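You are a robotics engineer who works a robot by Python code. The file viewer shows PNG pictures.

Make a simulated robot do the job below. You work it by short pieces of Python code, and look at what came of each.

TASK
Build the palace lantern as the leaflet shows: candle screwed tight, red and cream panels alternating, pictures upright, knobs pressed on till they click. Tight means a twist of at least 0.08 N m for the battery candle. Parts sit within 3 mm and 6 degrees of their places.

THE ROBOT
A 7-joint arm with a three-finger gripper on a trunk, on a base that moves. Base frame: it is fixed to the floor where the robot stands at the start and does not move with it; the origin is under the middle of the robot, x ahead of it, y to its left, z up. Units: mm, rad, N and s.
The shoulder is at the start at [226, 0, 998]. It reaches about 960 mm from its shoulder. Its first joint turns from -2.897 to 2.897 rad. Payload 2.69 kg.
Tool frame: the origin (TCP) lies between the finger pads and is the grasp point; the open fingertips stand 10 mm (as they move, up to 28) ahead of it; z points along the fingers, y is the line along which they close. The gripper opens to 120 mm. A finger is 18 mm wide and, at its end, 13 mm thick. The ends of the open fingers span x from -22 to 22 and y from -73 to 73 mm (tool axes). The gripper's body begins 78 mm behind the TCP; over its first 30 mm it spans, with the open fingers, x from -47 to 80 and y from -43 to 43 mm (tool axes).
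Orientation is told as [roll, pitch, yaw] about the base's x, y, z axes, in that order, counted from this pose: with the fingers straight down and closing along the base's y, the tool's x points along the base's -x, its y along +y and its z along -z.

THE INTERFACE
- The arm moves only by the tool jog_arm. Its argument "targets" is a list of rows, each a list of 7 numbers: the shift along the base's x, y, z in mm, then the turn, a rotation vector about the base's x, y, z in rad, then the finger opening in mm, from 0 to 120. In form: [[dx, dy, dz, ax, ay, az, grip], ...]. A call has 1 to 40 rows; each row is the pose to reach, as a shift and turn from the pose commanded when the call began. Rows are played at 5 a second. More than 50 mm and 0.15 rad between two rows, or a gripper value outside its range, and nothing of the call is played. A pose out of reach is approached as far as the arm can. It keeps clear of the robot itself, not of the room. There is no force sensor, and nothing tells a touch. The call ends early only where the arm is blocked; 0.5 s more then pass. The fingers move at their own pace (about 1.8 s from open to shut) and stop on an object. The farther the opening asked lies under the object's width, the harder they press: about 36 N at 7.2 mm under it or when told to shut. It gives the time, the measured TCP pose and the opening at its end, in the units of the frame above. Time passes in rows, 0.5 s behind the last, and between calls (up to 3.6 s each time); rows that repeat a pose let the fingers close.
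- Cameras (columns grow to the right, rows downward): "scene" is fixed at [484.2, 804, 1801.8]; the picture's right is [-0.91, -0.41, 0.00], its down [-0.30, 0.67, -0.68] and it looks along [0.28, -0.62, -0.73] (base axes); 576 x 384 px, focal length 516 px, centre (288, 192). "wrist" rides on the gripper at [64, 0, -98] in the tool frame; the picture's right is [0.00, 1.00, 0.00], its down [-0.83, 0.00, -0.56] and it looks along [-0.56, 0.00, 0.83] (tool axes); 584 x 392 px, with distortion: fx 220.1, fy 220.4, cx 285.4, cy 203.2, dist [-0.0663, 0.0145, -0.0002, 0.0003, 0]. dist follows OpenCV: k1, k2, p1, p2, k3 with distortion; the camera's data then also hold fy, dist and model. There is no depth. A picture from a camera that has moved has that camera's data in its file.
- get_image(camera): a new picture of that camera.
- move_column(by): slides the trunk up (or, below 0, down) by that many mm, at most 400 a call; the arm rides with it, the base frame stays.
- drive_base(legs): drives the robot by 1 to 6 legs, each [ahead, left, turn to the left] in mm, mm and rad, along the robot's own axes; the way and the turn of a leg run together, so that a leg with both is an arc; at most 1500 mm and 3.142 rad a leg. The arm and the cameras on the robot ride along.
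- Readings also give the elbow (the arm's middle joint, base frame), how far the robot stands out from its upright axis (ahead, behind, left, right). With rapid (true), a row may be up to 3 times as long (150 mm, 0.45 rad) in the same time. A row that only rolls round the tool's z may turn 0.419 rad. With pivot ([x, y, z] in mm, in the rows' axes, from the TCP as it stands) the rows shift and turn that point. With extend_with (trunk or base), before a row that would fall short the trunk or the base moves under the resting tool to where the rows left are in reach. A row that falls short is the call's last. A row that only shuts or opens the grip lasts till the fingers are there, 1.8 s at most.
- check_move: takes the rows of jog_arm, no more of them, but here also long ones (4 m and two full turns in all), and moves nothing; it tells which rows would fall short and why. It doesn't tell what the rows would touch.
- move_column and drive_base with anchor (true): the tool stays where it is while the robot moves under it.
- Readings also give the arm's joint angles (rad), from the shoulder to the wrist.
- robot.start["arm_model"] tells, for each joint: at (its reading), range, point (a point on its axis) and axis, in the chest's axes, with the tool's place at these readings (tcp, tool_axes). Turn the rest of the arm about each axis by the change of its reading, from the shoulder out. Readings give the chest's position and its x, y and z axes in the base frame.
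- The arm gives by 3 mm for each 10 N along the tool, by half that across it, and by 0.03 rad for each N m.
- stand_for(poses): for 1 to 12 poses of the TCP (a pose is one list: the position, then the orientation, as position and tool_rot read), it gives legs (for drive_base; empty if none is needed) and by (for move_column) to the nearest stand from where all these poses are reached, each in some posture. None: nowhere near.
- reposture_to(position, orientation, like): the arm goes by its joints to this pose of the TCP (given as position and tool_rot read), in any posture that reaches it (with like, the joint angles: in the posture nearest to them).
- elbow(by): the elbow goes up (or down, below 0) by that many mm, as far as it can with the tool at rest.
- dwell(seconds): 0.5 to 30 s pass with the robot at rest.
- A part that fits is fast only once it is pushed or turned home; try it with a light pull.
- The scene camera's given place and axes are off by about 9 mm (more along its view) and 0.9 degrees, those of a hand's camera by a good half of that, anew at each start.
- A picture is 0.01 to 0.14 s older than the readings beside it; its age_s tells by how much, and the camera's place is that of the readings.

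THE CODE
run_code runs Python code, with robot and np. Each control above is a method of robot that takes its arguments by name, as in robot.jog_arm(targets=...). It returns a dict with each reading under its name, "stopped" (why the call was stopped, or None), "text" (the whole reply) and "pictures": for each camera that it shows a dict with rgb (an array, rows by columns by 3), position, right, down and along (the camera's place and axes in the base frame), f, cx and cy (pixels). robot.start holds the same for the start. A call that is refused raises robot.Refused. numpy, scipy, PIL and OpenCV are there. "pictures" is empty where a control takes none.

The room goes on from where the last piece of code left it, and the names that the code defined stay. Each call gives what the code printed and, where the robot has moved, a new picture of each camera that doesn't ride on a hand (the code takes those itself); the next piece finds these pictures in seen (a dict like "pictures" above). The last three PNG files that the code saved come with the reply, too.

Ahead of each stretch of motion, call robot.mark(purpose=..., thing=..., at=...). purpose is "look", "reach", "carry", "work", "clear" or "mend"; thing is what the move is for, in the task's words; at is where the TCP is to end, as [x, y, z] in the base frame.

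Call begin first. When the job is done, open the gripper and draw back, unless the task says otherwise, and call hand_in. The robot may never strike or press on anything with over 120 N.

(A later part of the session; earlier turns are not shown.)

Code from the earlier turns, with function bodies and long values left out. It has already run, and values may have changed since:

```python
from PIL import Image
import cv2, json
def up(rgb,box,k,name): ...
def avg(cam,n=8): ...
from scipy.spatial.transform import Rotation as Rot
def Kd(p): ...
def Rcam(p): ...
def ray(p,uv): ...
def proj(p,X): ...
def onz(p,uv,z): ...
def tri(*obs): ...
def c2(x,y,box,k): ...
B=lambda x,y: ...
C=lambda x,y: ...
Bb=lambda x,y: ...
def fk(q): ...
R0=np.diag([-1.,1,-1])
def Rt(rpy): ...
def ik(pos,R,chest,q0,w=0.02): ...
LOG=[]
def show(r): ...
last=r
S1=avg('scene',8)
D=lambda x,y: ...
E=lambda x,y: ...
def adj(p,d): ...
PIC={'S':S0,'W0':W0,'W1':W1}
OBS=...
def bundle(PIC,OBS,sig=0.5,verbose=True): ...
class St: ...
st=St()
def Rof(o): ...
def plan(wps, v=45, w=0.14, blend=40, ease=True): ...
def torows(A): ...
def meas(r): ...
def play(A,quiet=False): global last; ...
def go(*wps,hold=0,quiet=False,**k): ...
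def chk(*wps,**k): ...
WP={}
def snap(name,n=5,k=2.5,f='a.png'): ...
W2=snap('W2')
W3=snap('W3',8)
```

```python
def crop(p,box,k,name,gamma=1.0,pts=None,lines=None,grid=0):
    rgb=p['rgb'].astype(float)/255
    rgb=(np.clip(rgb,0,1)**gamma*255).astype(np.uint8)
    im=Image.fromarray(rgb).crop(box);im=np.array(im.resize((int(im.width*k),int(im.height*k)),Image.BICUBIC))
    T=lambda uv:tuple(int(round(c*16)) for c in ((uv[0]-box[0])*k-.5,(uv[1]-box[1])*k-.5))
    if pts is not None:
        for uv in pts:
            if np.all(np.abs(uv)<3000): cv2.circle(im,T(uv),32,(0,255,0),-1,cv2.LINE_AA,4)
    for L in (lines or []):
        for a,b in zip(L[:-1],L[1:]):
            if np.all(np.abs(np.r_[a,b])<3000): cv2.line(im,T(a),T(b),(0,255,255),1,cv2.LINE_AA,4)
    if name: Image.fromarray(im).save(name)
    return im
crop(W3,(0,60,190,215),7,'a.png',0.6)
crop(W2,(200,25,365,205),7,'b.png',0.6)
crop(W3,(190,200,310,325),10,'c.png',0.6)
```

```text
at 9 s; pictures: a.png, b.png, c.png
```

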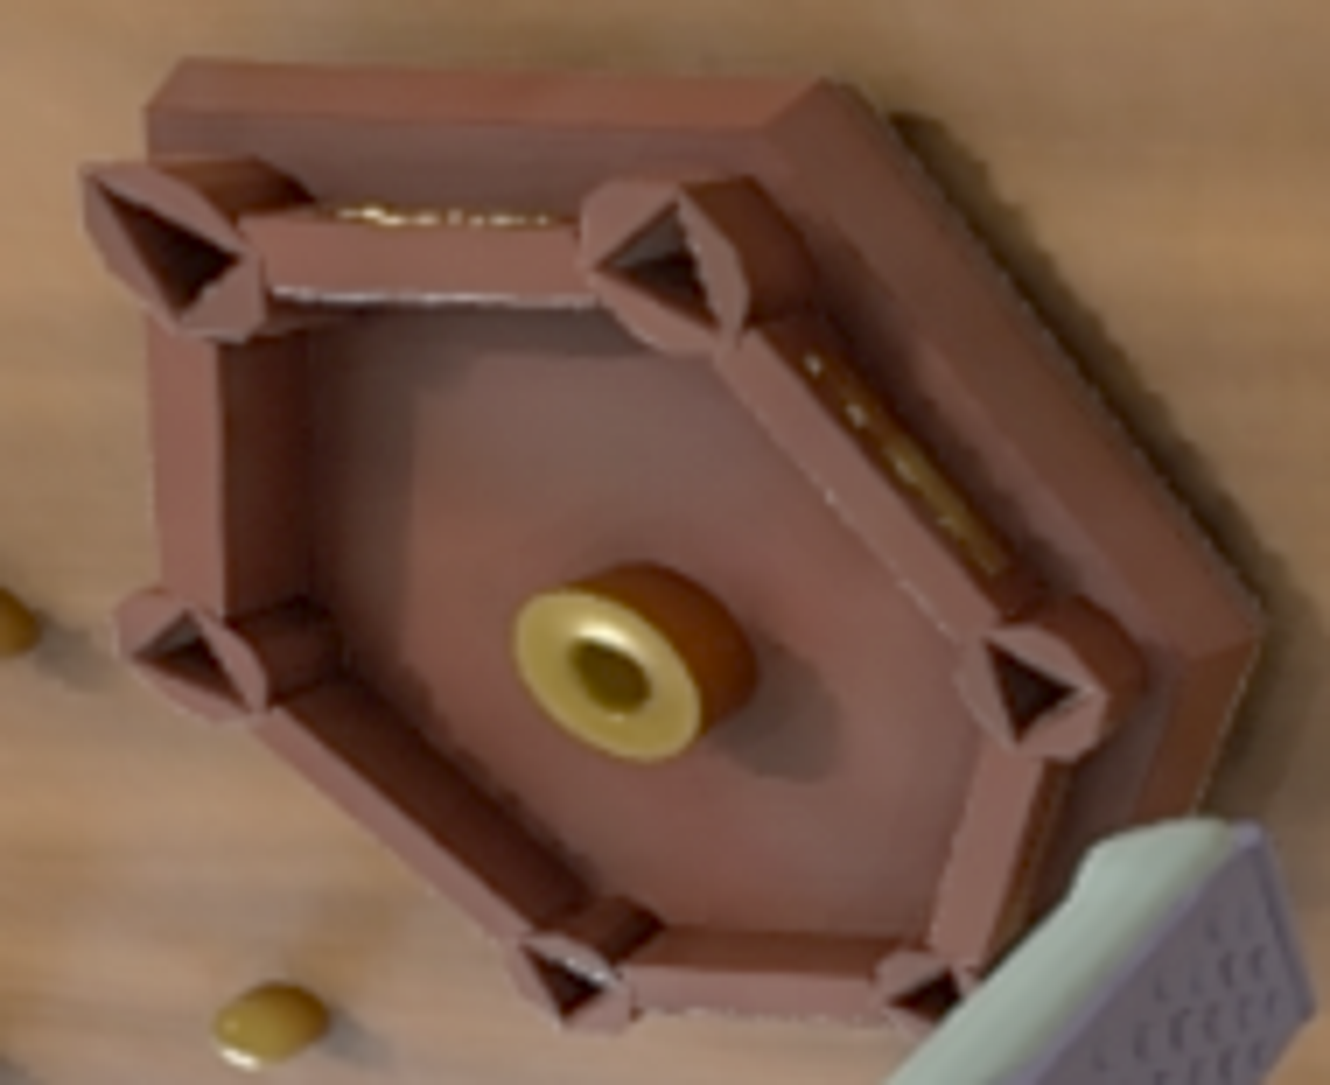

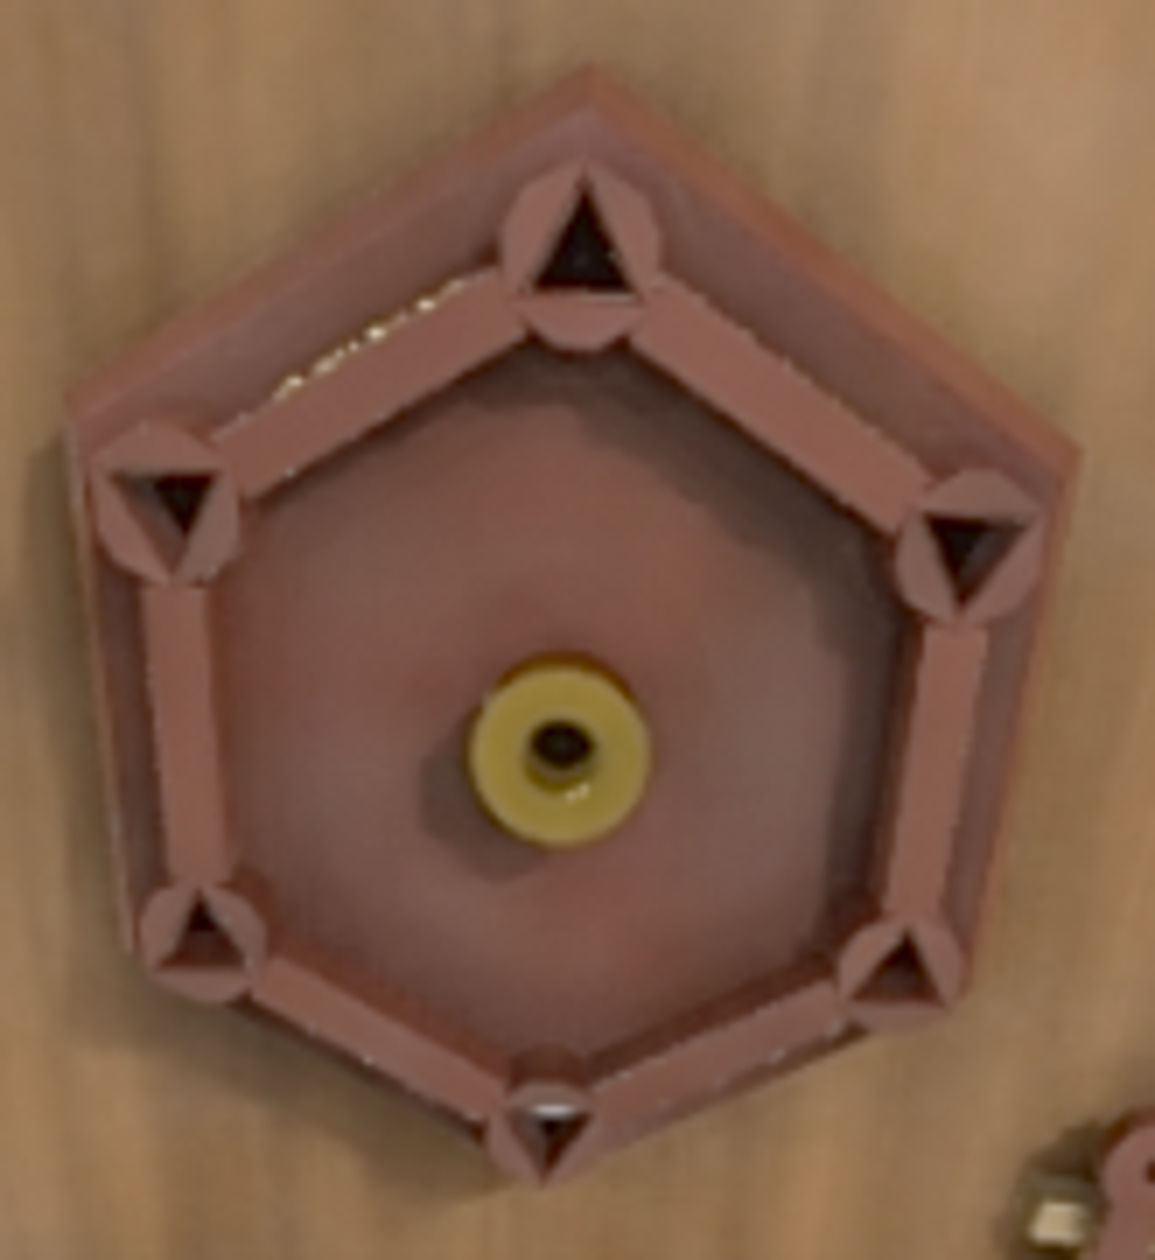

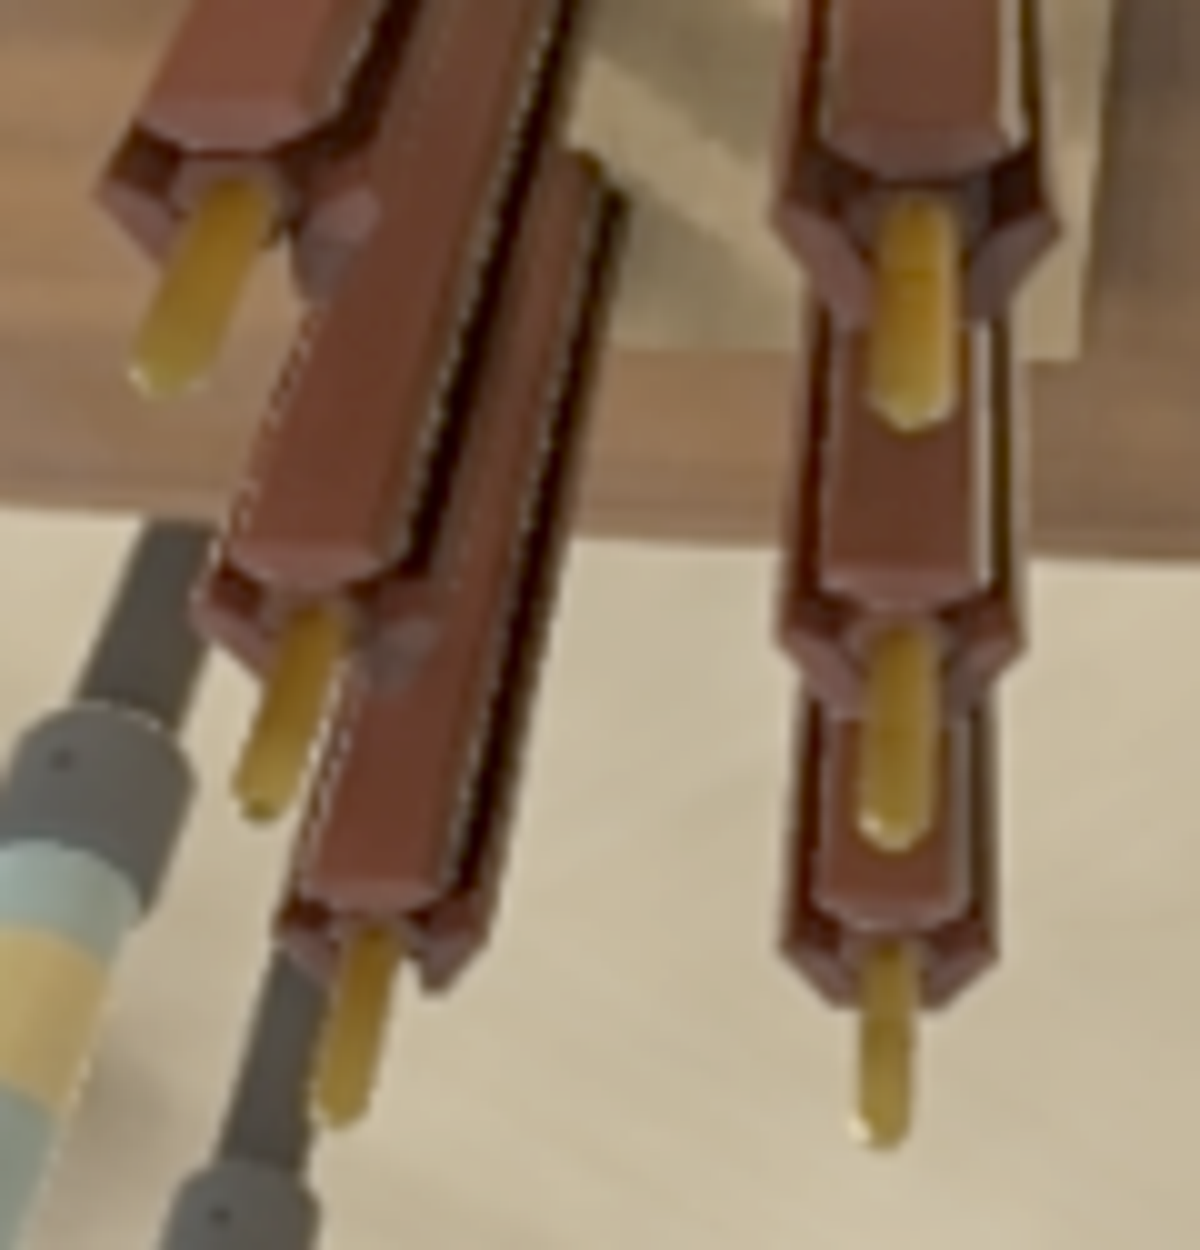

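```python
A2=lambda x,y:c2(x,y,(200,25),7);B2=lambda x,y:c2(x,y,(175,200),8)
A3=lambda x,y:c2(x,y,(0,60),7);B3=lambda x,y:c2(x,y,(180,60),5);C3=lambda x,y:c2(x,y,(190,200),10)
PIC.update(W2=W2,W3=W3)
def add(pic,F,d):
    for n,xy in d.items(): OBS.setdefault(n,{})[pic]=F(*xy)
OBS.pop('k4',None)
add('W2',A2,dict(s90o=(587,168),s90l=(520,298),s90r=(645,304),s30o=(1045,518),s30l=(908,512),s30r=(955,625),s330o=(957,1003),s330l=(912,920),s330r=(848,1000),s270o=(543,1185),s270l=(598,1104),s270r=(497,1100),s210o=(147,969),s210l=(258,974),s210r=(198,887),s150o=(98,467),s150l=(172,586),s150r=(233,472),b90=(590,62),b30=(1083,452),b150=(66,405),t90=(587,106),sock=(561,756)))
add('W3',A3,dict(s30o=(85,168),s30l=(185,325),s30r=(257,257),s330o=(680,187),s330l=(585,268),s330r=(725,335),s270o=(1095,692),s270l=(980,640),s270r=(1012,748),s90o=(125,657),s90l=(248,708),s90r=(190,607),s150o=(563,1022),s150l=(622,988),s150r=(520,952),s210r=(880,997),b30=(183,60),b330=(823,80),b270=(1260,632),t30=(147,105),t330=(765,130),t270=(1183,660),sock=(608,674)))
add('W1',E,dict(s150o=(143,135),s150l=(80,202),s150r=(203,265),s90o=(528,566),s90l=(440,517),s90r=(465,607),s30o=(473,858),s30l=(440,792),s30r=(392,820),s330o=(165,848),s330l=(203,812),s330r=(115,775),b150=(288,73),b90=(665,540),b30=(588,858),t150=(233,102),t90=(600,548),t30=(543,858)))
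add('W3',C3,dict(p1=(165,375),p2=(260,803),p3=(340,1112),p4=(910,405),p5=(893,830),p6=(885,1132)))
add('W2',B2,dict(p3=(125,870),p2=(440,885),p1=(757,900),blka=(200,160),blkb=(1166,192),blkc=(1104,528),ctop=(1020,603),flame=(1027,700)))
add('W3',B3,dict(blkb=(160,150),blkc=(655,165),blkd=(588,880),ctop=(525,341)))
add('S',Bb,dict(p1=(843,125),p2=(945,155),p3=(1048,185),p4=(887,68),p5=(988,95),p6=(1090,122),blkb=(645,368),blka=(1040,488),blkd=(1115,368),h5=(553,327),h6=(487,244),flame=(770,175),b90=(548,752),b150=(780,748)))
add('W2',D,dict(h2=(912,481),h5=(875,573),h6=(943,621)))
add('W3',D,dict(h2=(339,41),h5=(538,73)))
xb,cams,PT=bundle(PIC,OBS)
print(xb[12:36].reshape(-1,6)*[1,1,1,1e3,1e3,1e3])
```

```text
scene [ 5.73  5.18 -9.84] [-1.07  0.43 -0.54] wrist [-0.67 -1.26 -0.13] [-0.32 -0.17  0.32] cost 46.635672688100286
kc [739.97 386.54 755.63] {'S': [0.1, 0.1], 'W0': [-0.1, 0.1]}
k2 [ 868.73 -129.15  753.84] {'S': [-0.1, -0.4], 'W0': [-0.4, -0.2], 'W1': [0.3, 0.0]}
k1 [ 959.83 -156.85  751.66] {'S': [0.3, 0.1], 'W1': [0.0, 0.2]}
rack1 [720.56 266.6  758.22] {'S': [0.1, 0.3], 'W0': [-0.1, 0.2]}
rack2 [689.54  71.19 756.04] {'S': [-0.0, -0.6], 'W0': [0.3, -0.2]}
rack3 [890.69 238.95 755.31] {'S': [-0.0, -0.0], 'W1': [-0.0, -0.0]}
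r1a [748.72 247.87 893.57] {'S': [0.0, 0.1], 'W0': [-0.1, 0.1]}
r1b [734.76 176.43 895.24] {'S': [0.0, -1.0], 'W0': [0.4, -0.3]}
c1a [731.29 153.79 895.17] {'S': [-0.1, 1.1], 'W0': [-0.4, 0.3]}
c1b [717.34  83.57 896.65] {'S': [0.1, -0.2], 'W0': [0.1, -0.1]}
r3b [843.89 158.79 893.78] {'S': [-0.2, -0.1], 'W0': [-0.1, -0.2], 'W1': [0.1, -0.0]}
r3a [855.96 229.34 894.25] {'S': [-0.0, -0.4], 'W0': [0.6, 0.2], 'W1': [-0.2, -0.2]}
c3b [828.39  62.59 893.76] {'S': [-0.2, -0.3], 'W0': [-0.3, -0.3], 'W1': [0.2, 0.0]}
c3a [838.62 135.16 894.34] {'S': [0.5, 0.7], 'W0': [-0.2, 0.2], 'W1': [0.0, 0.1]}
sock [ 870.13 -314.51  795.56] {'S': [0.0, 0.4], 'W0': [0.2, 0.3], 'W1': [0.2, 0.3], 'W2': [-0.1, 0.4], 'W3': [0.1, 0.5]}
leafbr [906.47 -22.24 752.45] {'S': [-0.3, 0.5], 'W0': [-0.2, 0.3], 'W1': [-0.1, -0.1]}
h1 [1089.23 -380.15  779.72] {'S': [0.3, -0.3], 'W1': [0.2, -0.0]}
h2 [1017.02 -422.99  771.34] {'S': [-0.0, 0.1], 'W1': [-0.1, 0.4], 'W2': [0.8, -0.4], 'W3': [0.2, 0.4]}
h3 [1164.4  -446.75  769.23] {'S': [0.3, -0.3], 'W1': [0.2, 0.0]}
h4 [1153.12 -535.13  767.86] {'S': [-0.3, 0.1], 'W1': [-0.1, -0.1]}
s90o [ 876.03 -216.2   795.  ] {'W2': [0.1, -0.2], 'W3': [0.0, -0.3], 'W1': [-0.3, -0.2]}
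s90l [ 864.51 -234.67  794.95] {'W2': [0.1, -0.6], 'W3': [0.4, 0.2], 'W1': [-0.3, 0.4]}
s90r [ 885.62 -236.72  795.66] {'W2': [-0.1, 0.4], 'W3': [-0.2, -0.0], 'W1': [0.3, -0.2]}
s30o [ 958.56 -270.12  795.69] {'W2': [-0.4, 0.0], 'W3': [0.0, 0.0], 'W1': [0.1, 0.5]}
s30l [ 934.94 -269.55  794.99] {'W2': [0.7, 0.1], 'W3': [-0.1, -0.1], 'W1': [-0.1, -1.4]}
s30r [ 945.1  -289.47  795.08] {'W2': [0.1, 0.2], 'W3': [-0.1, 0.0], 'W1': [0.1, -0.3]}
s330o [ 953.74 -368.16  794.64] {'W2': [-0.7, 0.5], 'W3': [-0.2, -0.3], 'W1': [0.2, -0.1]}
s330l [ 942.23 -347.43  796.09] {'W2': [-0.3, -0.3], 'W3': [0.1, -0.1], 'W1': [-0.2, 0.2]}
s330r [ 930.67 -366.69  795.87] {'W2': [-0.2, 0.4], 'W3': [-0.0, 0.2], 'W1': [0.3, 0.3]}
s270o [ 865.4  -411.85  796.36] {'W2': [0.5, -0.2], 'W3': [0.1, 0.3]}
s270l [ 876.52 -392.05  795.05] {'W2': [-0.5, 0.2], 'W3': [-0.1, -0.4]}
s270r [ 854.48 -390.72  795.33] {'W2': [-0.2, 0.1], 'W3': [-0.1, -0.2]}
s210r [ 795.82 -339.97  796.14] {'W2': [0.4, -0.2], 'W3': [0.1, 0.5]}
s150o [ 788.12 -260.79  795.69] {'W2': [0.3, -0.1], 'W3': [0.2, 0.8], 'W1': [0.0, 0.1]}
s150l [ 799.14 -281.32  796.66] {'W2': [0.5, -0.1], 'W3': [-0.0, 0.1], 'W1': [-0.0, -0.2]}
s150r [ 810.55 -262.48  795.93] {'W2': [-1.2, 0.3], 'W3': [-0.3, -1.3], 'W1': [-0.0, 0.1]}
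b90 [ 876.43 -199.16  762.64] {'W2': [0.1, -0.0], 'W1': [-0.3, -0.2], 'S': [-0.6, 0.4]}
b30 [ 973.25 -262.18  763.14] {'W2': [-0.2, -0.2], 'W3': [-0.0, -0.4], 'W1': [-0.3, -0.2]}
b150 [ 772.91 -253.36  760.3 ] {'W2': [0.2, -0.2], 'W1': [-0.2, 0.1], 'S': [0.5, 0.3]}
t90 [ 875.64 -206.82  778.8 ] {'W2': [-0.2, 0.0], 'W1': [0.0, 0.2]}
t30 [ 966.75 -265.33  776.39] {'W3': [-0.1, -0.1], 'W1': [-0.1, -0.2]}
p1 [ 855.36 -519.01  933.88] {'W3': [0.0, -0.0], 'W2': [-0.0, -0.0], 'S': [-0.0, -0.1]}
p2 [ 800.27 -516.3   933.46] {'W3': [-0.0, -0.1], 'W2': [-0.2, 0.1], 'S': [-0.1, -0.2]}
p3 [ 745.13 -514.48  932.97] {'W3': [-0.1, -0.2], 'W2': [-0.1, 0.1], 'S': [0.2, -0.2]}
p4 [ 852.38 -578.64  933.72] {'W3': [-0.0, -0.0], 'S': [0.0, -0.0]}
p5 [ 797.17 -576.34  933.72] {'W3': [0.0, 0.0], 'S': [-0.1, 0.1]}
p6 [ 742.63 -574.52  933.45] {'W3': [0.0, 0.1], 'S': [-0.1, 0.2]}
blka [ 715.52 -482.2   774.59] {'W2': [-0.0, 0.0], 'S': [-0.1, 0.1]}
blkb [ 943.88 -493.33  772.39] {'W2': [-0.3, -0.0], 'W3': [-0.0, -0.1], 'S': [-0.1, -0.2]}
blkc [ 939.3  -612.72  772.71] {'W2': [0.6, -0.2], 'W3': [0.1, 0.3]}
ctop [ 910.63 -581.5   822.44] {'W2': [0.2, -0.1], 'W3': [0.0, 0.1]}
flame [ 909.99 -578.73  852.23] {'W2': [-0.0, 0.1], 'S': [-0.1, 0.2]}
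blkd [ 709.41 -603.18  772.25] {'W3': [-0.0, -0.0], 'S': [0.1, -0.0]}
h5 [1003.63 -506.65  772.07] {'S': [0.1, -0.1], 'W2': [0.3, -0.1], 'W3': [0.0, 0.1]}
h6 [1065.27 -552.53  779.67] {'S': [-0.1, -0.1], 'W2': [-0.1, -0.0]}
[[-0.09  0.09 -0.08 -1.35 -0.7   0.5 ]
 [ 0.01 -0.11  0.19  1.    0.91 -1.91]
 [ 0.03 -0.03 -0.14  0.33  0.82  0.01]
 [ 0.04  0.03  0.03 -0.36 -1.24  1.68]]
at 9 s; pictures: none, as the robot has not moved
```

```python
Sc=cams['S']
def sc(p):
    q=dict(Sc);q['rgb']=p['rgb'];return q
def boxlines(p,tcp,R,xs,ys,z):
    c=np.array([[xs[0],ys[0],z],[xs[1],ys[0],z],[xs[1],ys[1],z],[xs[0],ys[1],z],[xs[0],ys[0],z]])@R.T+tcp
    return proj(p,c)
t=np.array([532.4,213.5,980.3])
a=crop(Sc,(345,170,455,305),8,None,0.7,lines=[boxlines(Sc,t,R0,(-47,80),(-43,43),-78),boxlines(Sc,t,R0,(-47,80),(-43,43),-108),boxlines(Sc,t,R0,(-22,22),(-73,73),10)])
t=np.array([886.4,15.3,980.8])
b=crop(sc(S1),(210,45,320,180),8,None,0.7,lines=[boxlines(Sc,t,R0,(-47,80),(-43,43),-78),boxlines(Sc,t,R0,(-47,80),(-43,43),-108),boxlines(Sc,t,R0,(-22,22),(-73,73),10)])
Image.fromarray(np.hstack([a,b])).save('a.png')
# camera in the tool frame, from each view
for k in ('W2','W3'):
    p=WP[k];c=adj(p,xb[6:12]);R=p['Rtool']
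    print(R.T@(c['position']-p['tcp']),Rot.from_matrix(R.T@Rcam(c)).as_rotvec()*1000)
crop(W3,(70,145,530,345),3.2,'b.png',0.7)
```

```text
[ 65.01  -1.06 -97.39] [-465.72 -470.15 1523.76]
[ 65.01  -0.68 -98.62] [-467.18 -466.99 1520.45]
at 9 s; pictures: a.png, b.png
```

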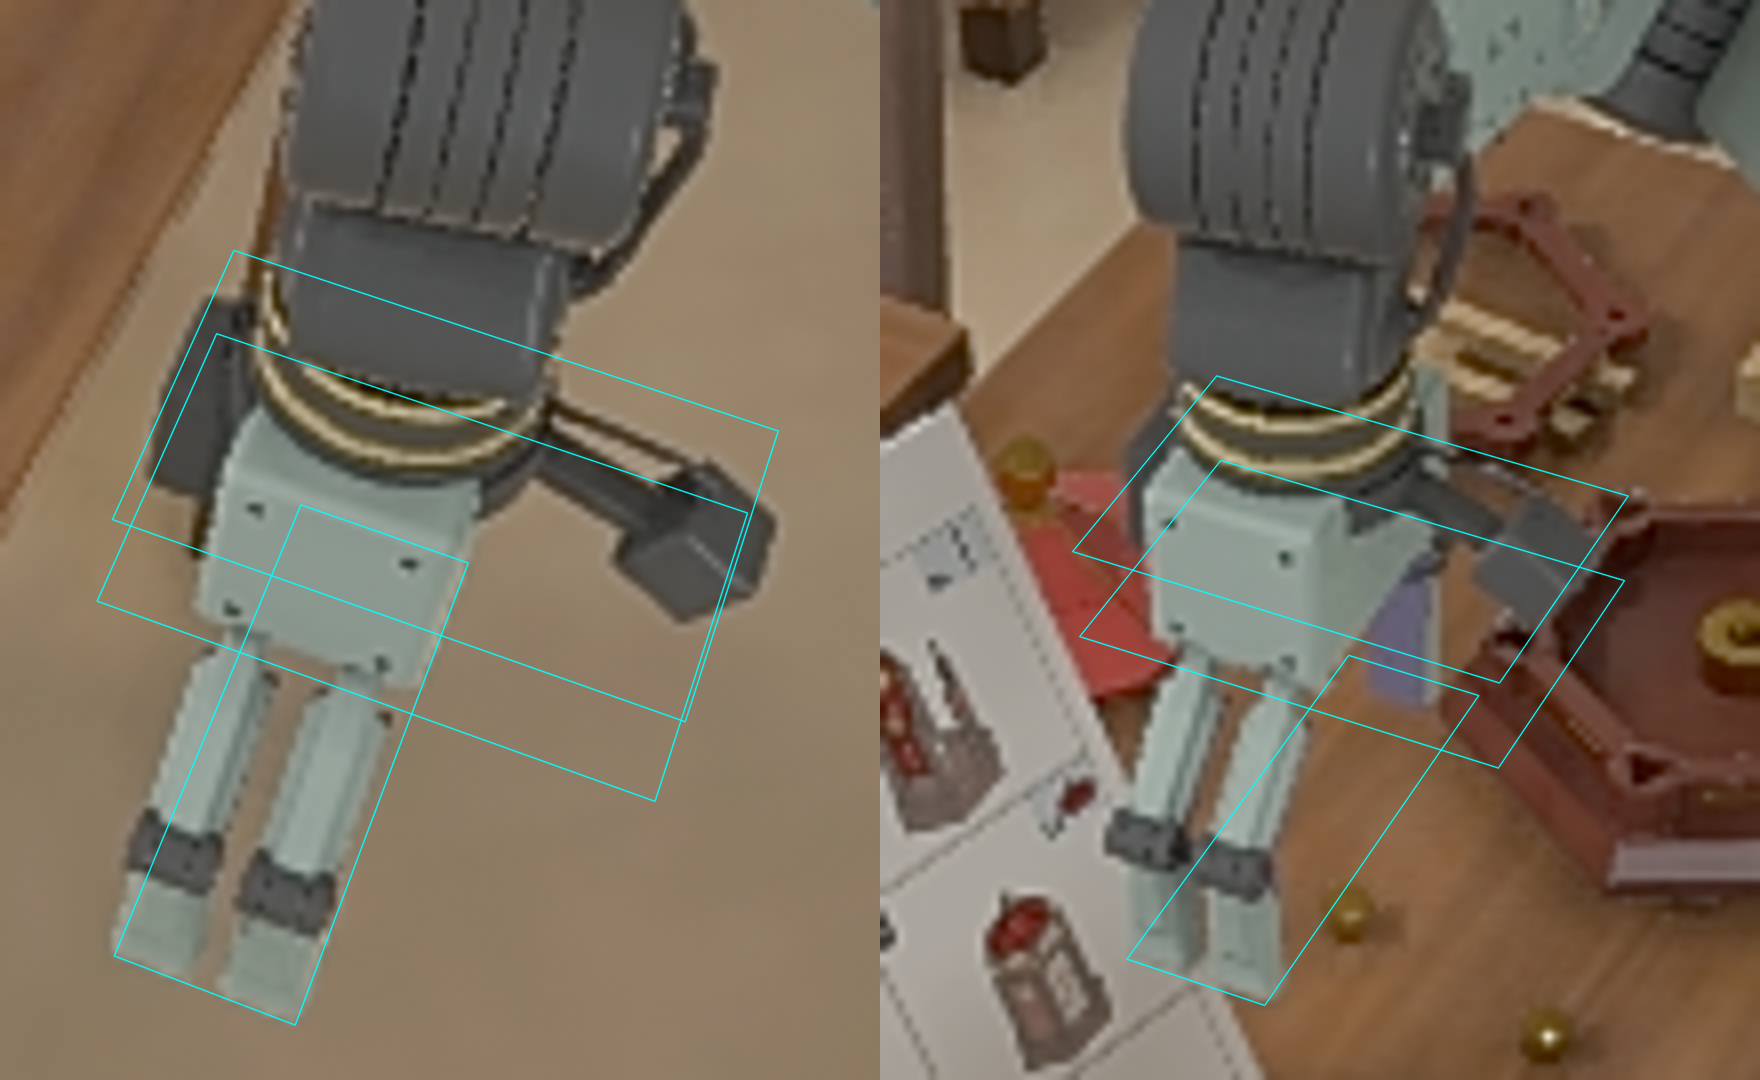

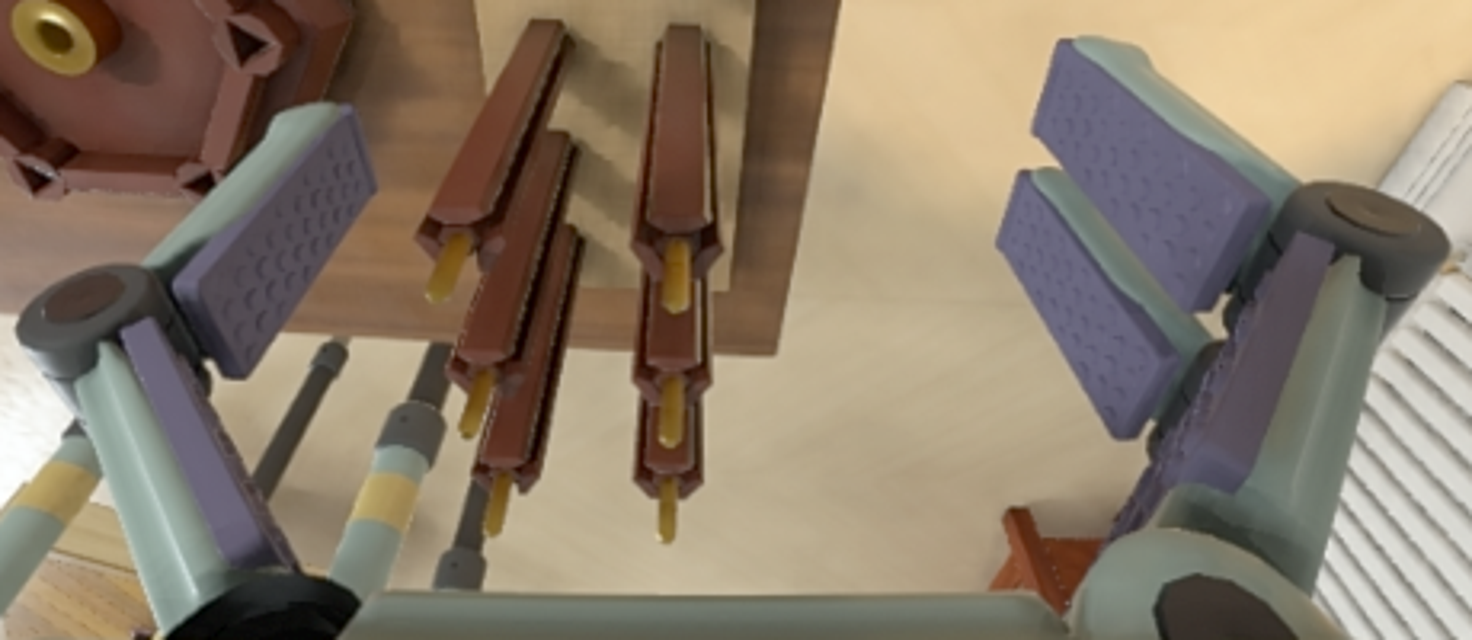

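```python
F3=lambda x,y:c2(x,y,(70,145),3.2)
def toolcam(t,R):
    q=dict(W3);q['position']=np.array(t);q['right'],q['down'],q['along']=R.T;return q
tct=np.array([65.0,-0.87,-98.0]);Rct=Rot.from_rotvec([-.46645,-.46857,1.5221]).as_matrix()
TC=toolcam(tct,Rct)
def ony(p,uv,y):
    o,v=ray(p,uv);return o+v*(y-o[1])/v[1]
for xy,y in [((352,108),-60),((375,190),-60),((243,378),-60),((193,300),-60),((1058,42),60),((1032,133),60),((1020,172),60),((996,243),60),((1258,210),60),((1207,312),60),((1165,363),60),((1130,438),60)]:
    print(xy,ony(TC,F3(*xy),y))
L=[]
for x0,x1,y in [(-9,9,-60),(4,22,60),(-22,-4,60)]:
    L.append(proj(TC,[[x0,y,10],[x1,y,10],[x1,y,-26],[x0,y,-26],[x0,y,10]]))
a=crop(W3,(110,165,200,275),9,None,0.7,lines=L);b=crop(W3,(370,150,480,290),7.07,None,0.7,lines=L)
Image.fromarray(np.hstack([a[:985],b[:985]])).save('a.png')
```

```text
(352, 108) [  8.41 -60.     9.77]
(375, 190) [ -8.58 -60.     9.25]
(243, 378) [ -6.4  -60.   -37.69]
(193, 300) [  8.54 -60.   -38.72]
(1058, 42) [20.33 60.   10.01]
(1032, 133) [ 3.2  60.    9.64]
(1020, 172) [-5.11 60.    9.68]
(996, 243) [-22.45  60.    10.42]
(1258, 210) [ 21.92  60.   -39.32]
(1207, 312) [  7.53  60.   -39.96]
(1165, 363) [ -3.12  60.   -38.27]
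(1130, 438) [-17.15  60.   -39.34]
at 9 s; pictures: a.png
```

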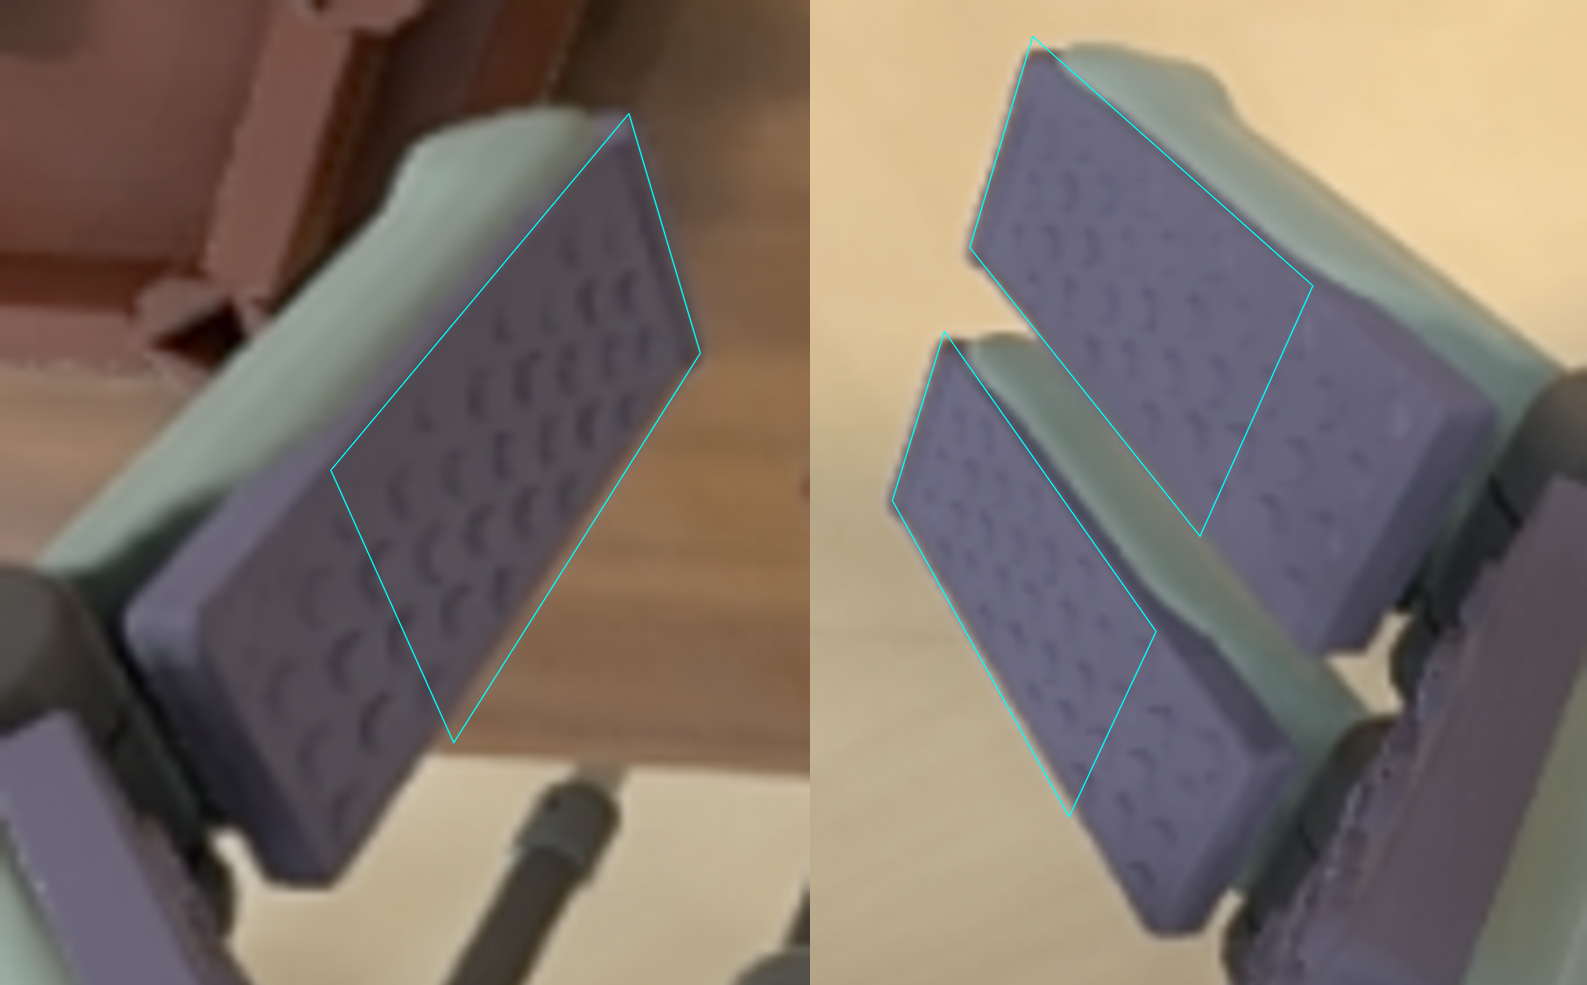

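```python
def tcp_from_cam(c):
    R=Rcam(c)@Rct.T;return c['position']-R@tct,R
for k in ('W2','W3'):
    t,R=tcp_from_cam(cams[k]);print(k,t-WP[k]['cmd'][0],Rot.from_matrix(R@Rof(WP[k]['cmd'][1]).T).as_rotvec()*1000)
go(([910.4,-580.8,826],None,50),v=25)
W4=snap('W4')
S=avg('scene',4);crop(S,(295,0,415,120),8,'b.png',0.7);
```

```text
W2 [-0.98 -1.   -0.01] [ 4.93  1.21 -0.62]
W3 [ 0.87 -1.41 -0.29] [ 2.21 -3.04 -0.02]
t 10.7 cmd [ 910.4 -580.8  826. ] [ 0.    0.   -3.14] err [ 0.1 -0.3 -1.9] mrad [ 4.    1.01 -0.  ] w 50.1 q [1.758, 1.778, -1.585, 1.775, -1.365, 1.517, 0.012] elb [550.9, -550.8, 1074.1] chest z 999.2
["joints allow a turn about the tool's z of: [2.269, -2.967]"]
at 11 s; pictures: scene, a.png, b.png
```

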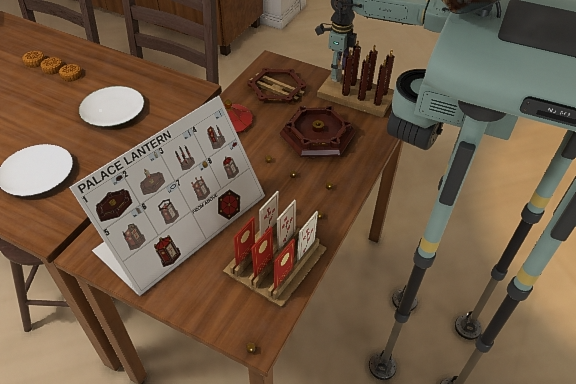

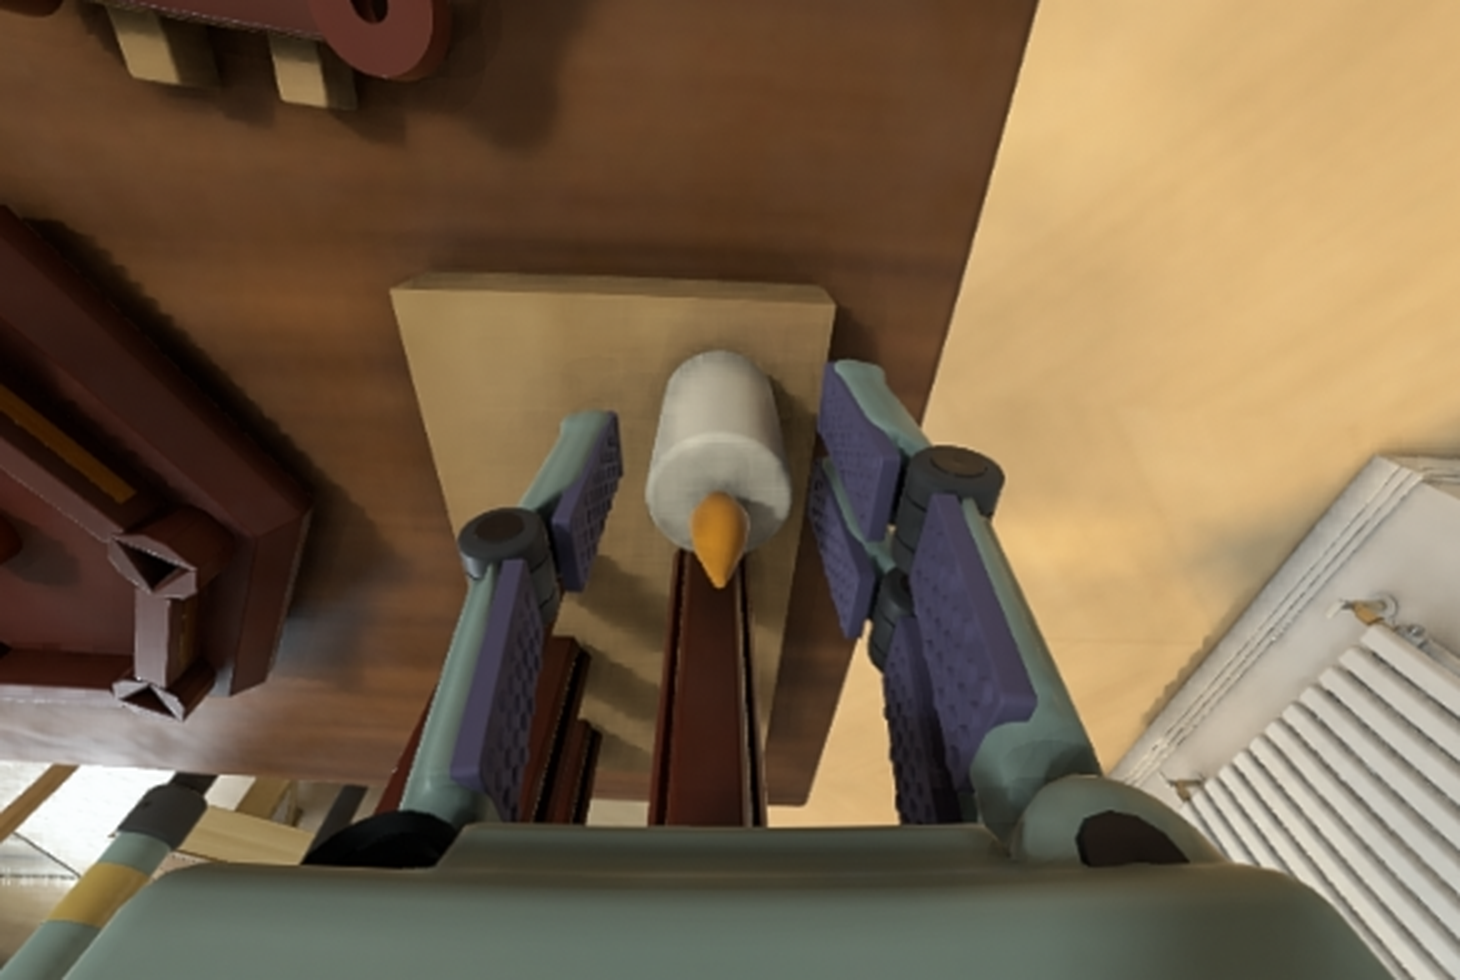

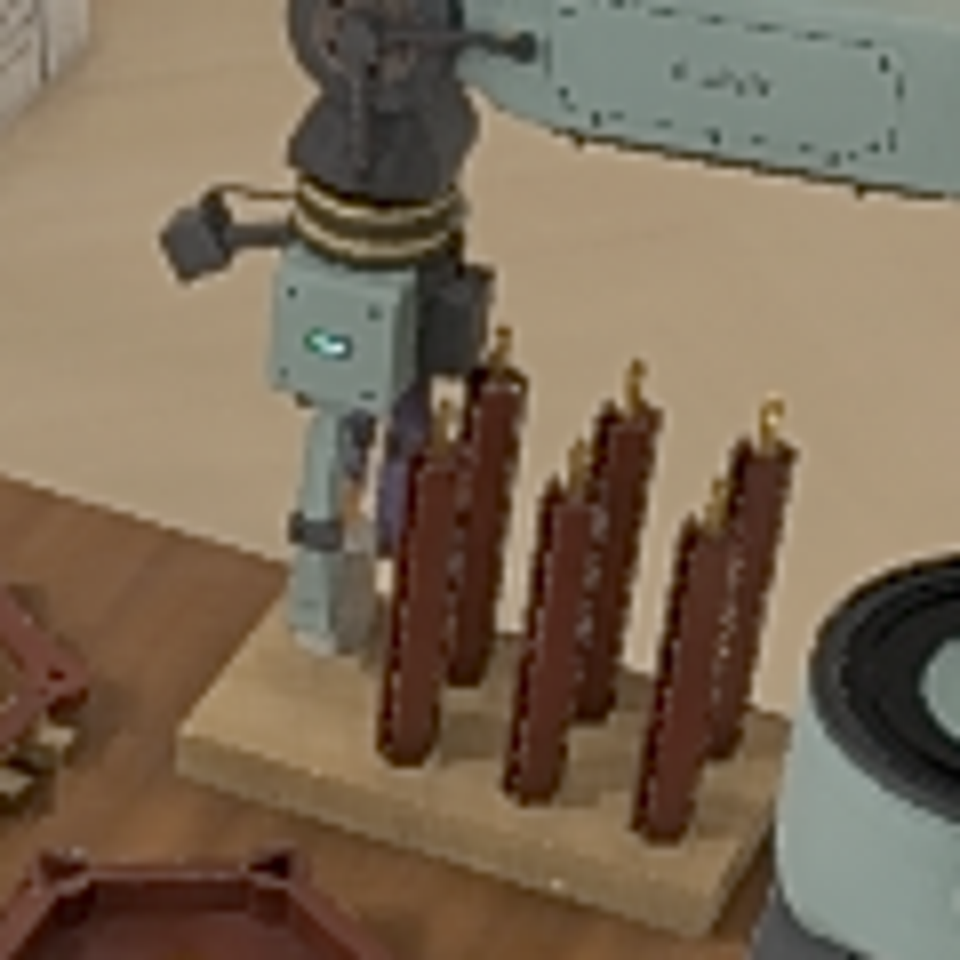

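```python
def circ(c,r,n=40,R=None):
    a=np.linspace(0,2*np.pi,n+1);P=np.stack([r*np.cos(a),r*np.sin(a),0*a],1)
    if R is not None:P=P@R.T
    return P+np.array(c,float)
def wc(p):
    # calibrated world camera: mean of the camera reading and the TCP reading
    c=adj(p,xb[6:12]);t1,R1=tcp_from_cam(c);t2,R2=p['tcp'],p['Rtool']
    R=Rot.from_matrix([R1,R2]).mean().as_matrix();t=(t1+t2)/2
    q=dict(p);q['position']=t+R@tct;q['right'],q['down'],q['along']=(R@Rct).T;q['T']=t;q['RT']=R;return q
go((None,None,28.5),hold=1)
W5=snap('W5',f=None);c=wc(W5);print(c['T'])
crop(W5,(220,120,360,260),8,'a.png',0.8,lines=[proj(c,circ([910.6,-581.5,822.4],16)),proj(c,circ([910.6,-581.5,772.5],16))]);
```

```text
t 11.9 cmd [ 910.4 -580.8  826. ] [ 0.    0.   -3.14] err [ 0.7  0.9 -0.1] mrad [ 4.    1.01 -0.  ] w 31.3 q [1.758, 1.78, -1.583, 1.775, -1.363, 1.518, 0.012] elb [550.4, -552.2, 1072.5] chest z 999.2
["joints allow a turn about the tool's z of: [2.269, -2.967]"]
[ 911.3  -579.83  825.92]
at 12 s; pictures: scene, a.png
```

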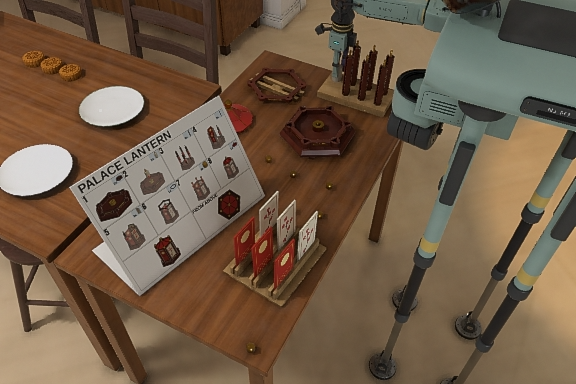

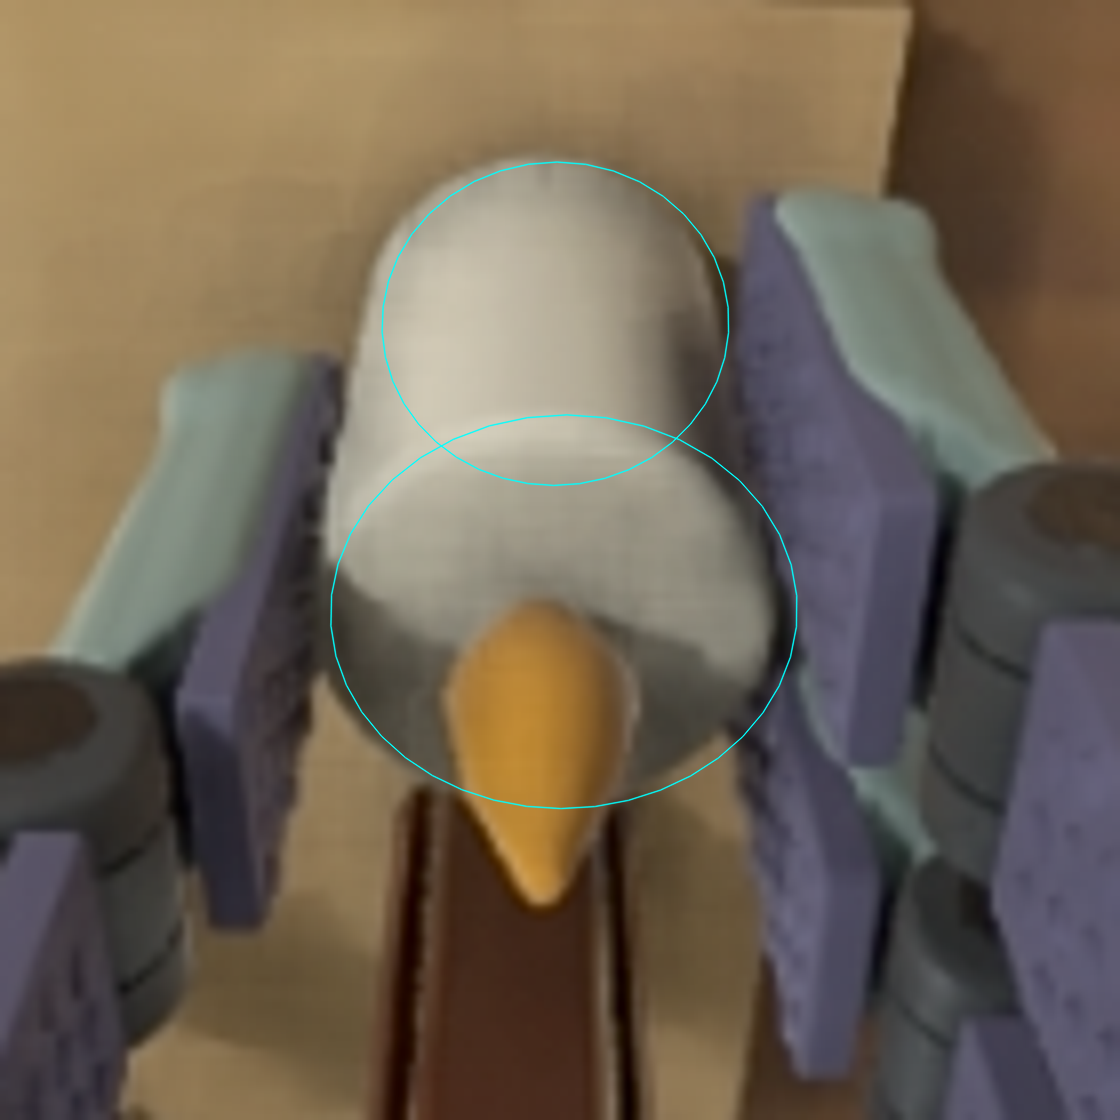

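```python
SOCK=np.array([870.3,-314.6,795.5])
wps=[([912,-581,905],None),([915,-470,910],-2.2),([880,-340,900],-0.3),([870.3,-314.6,872],0.3)]
chk(*wps)
robot.mark(purpose='carry',thing='candle',at=[870,-315,855])
go(*wps,v=40,blend=30)
W6=snap('W6')
S=avg('scene',6);crop(S,(270,50,380,160),9,'b.png',0.7);
```

```text
27 every row is in reach
t 18.0 cmd [ 870.3 -314.6  872. ] [0.  0.  0.3] err [-1.2 -0.5  0.4] mrad [ 2.21 -0.37 -3.  ] w 31.3 q [1.581, 1.646, -1.236, 2.386, -1.271, 1.74, -2.592] elb [611.6, -557.6, 1036.9] chest z 997.0
["joints allow a turn about the tool's z of: [2.094, -0.349]"]
at 18 s; pictures: scene, a.png, b.png
```

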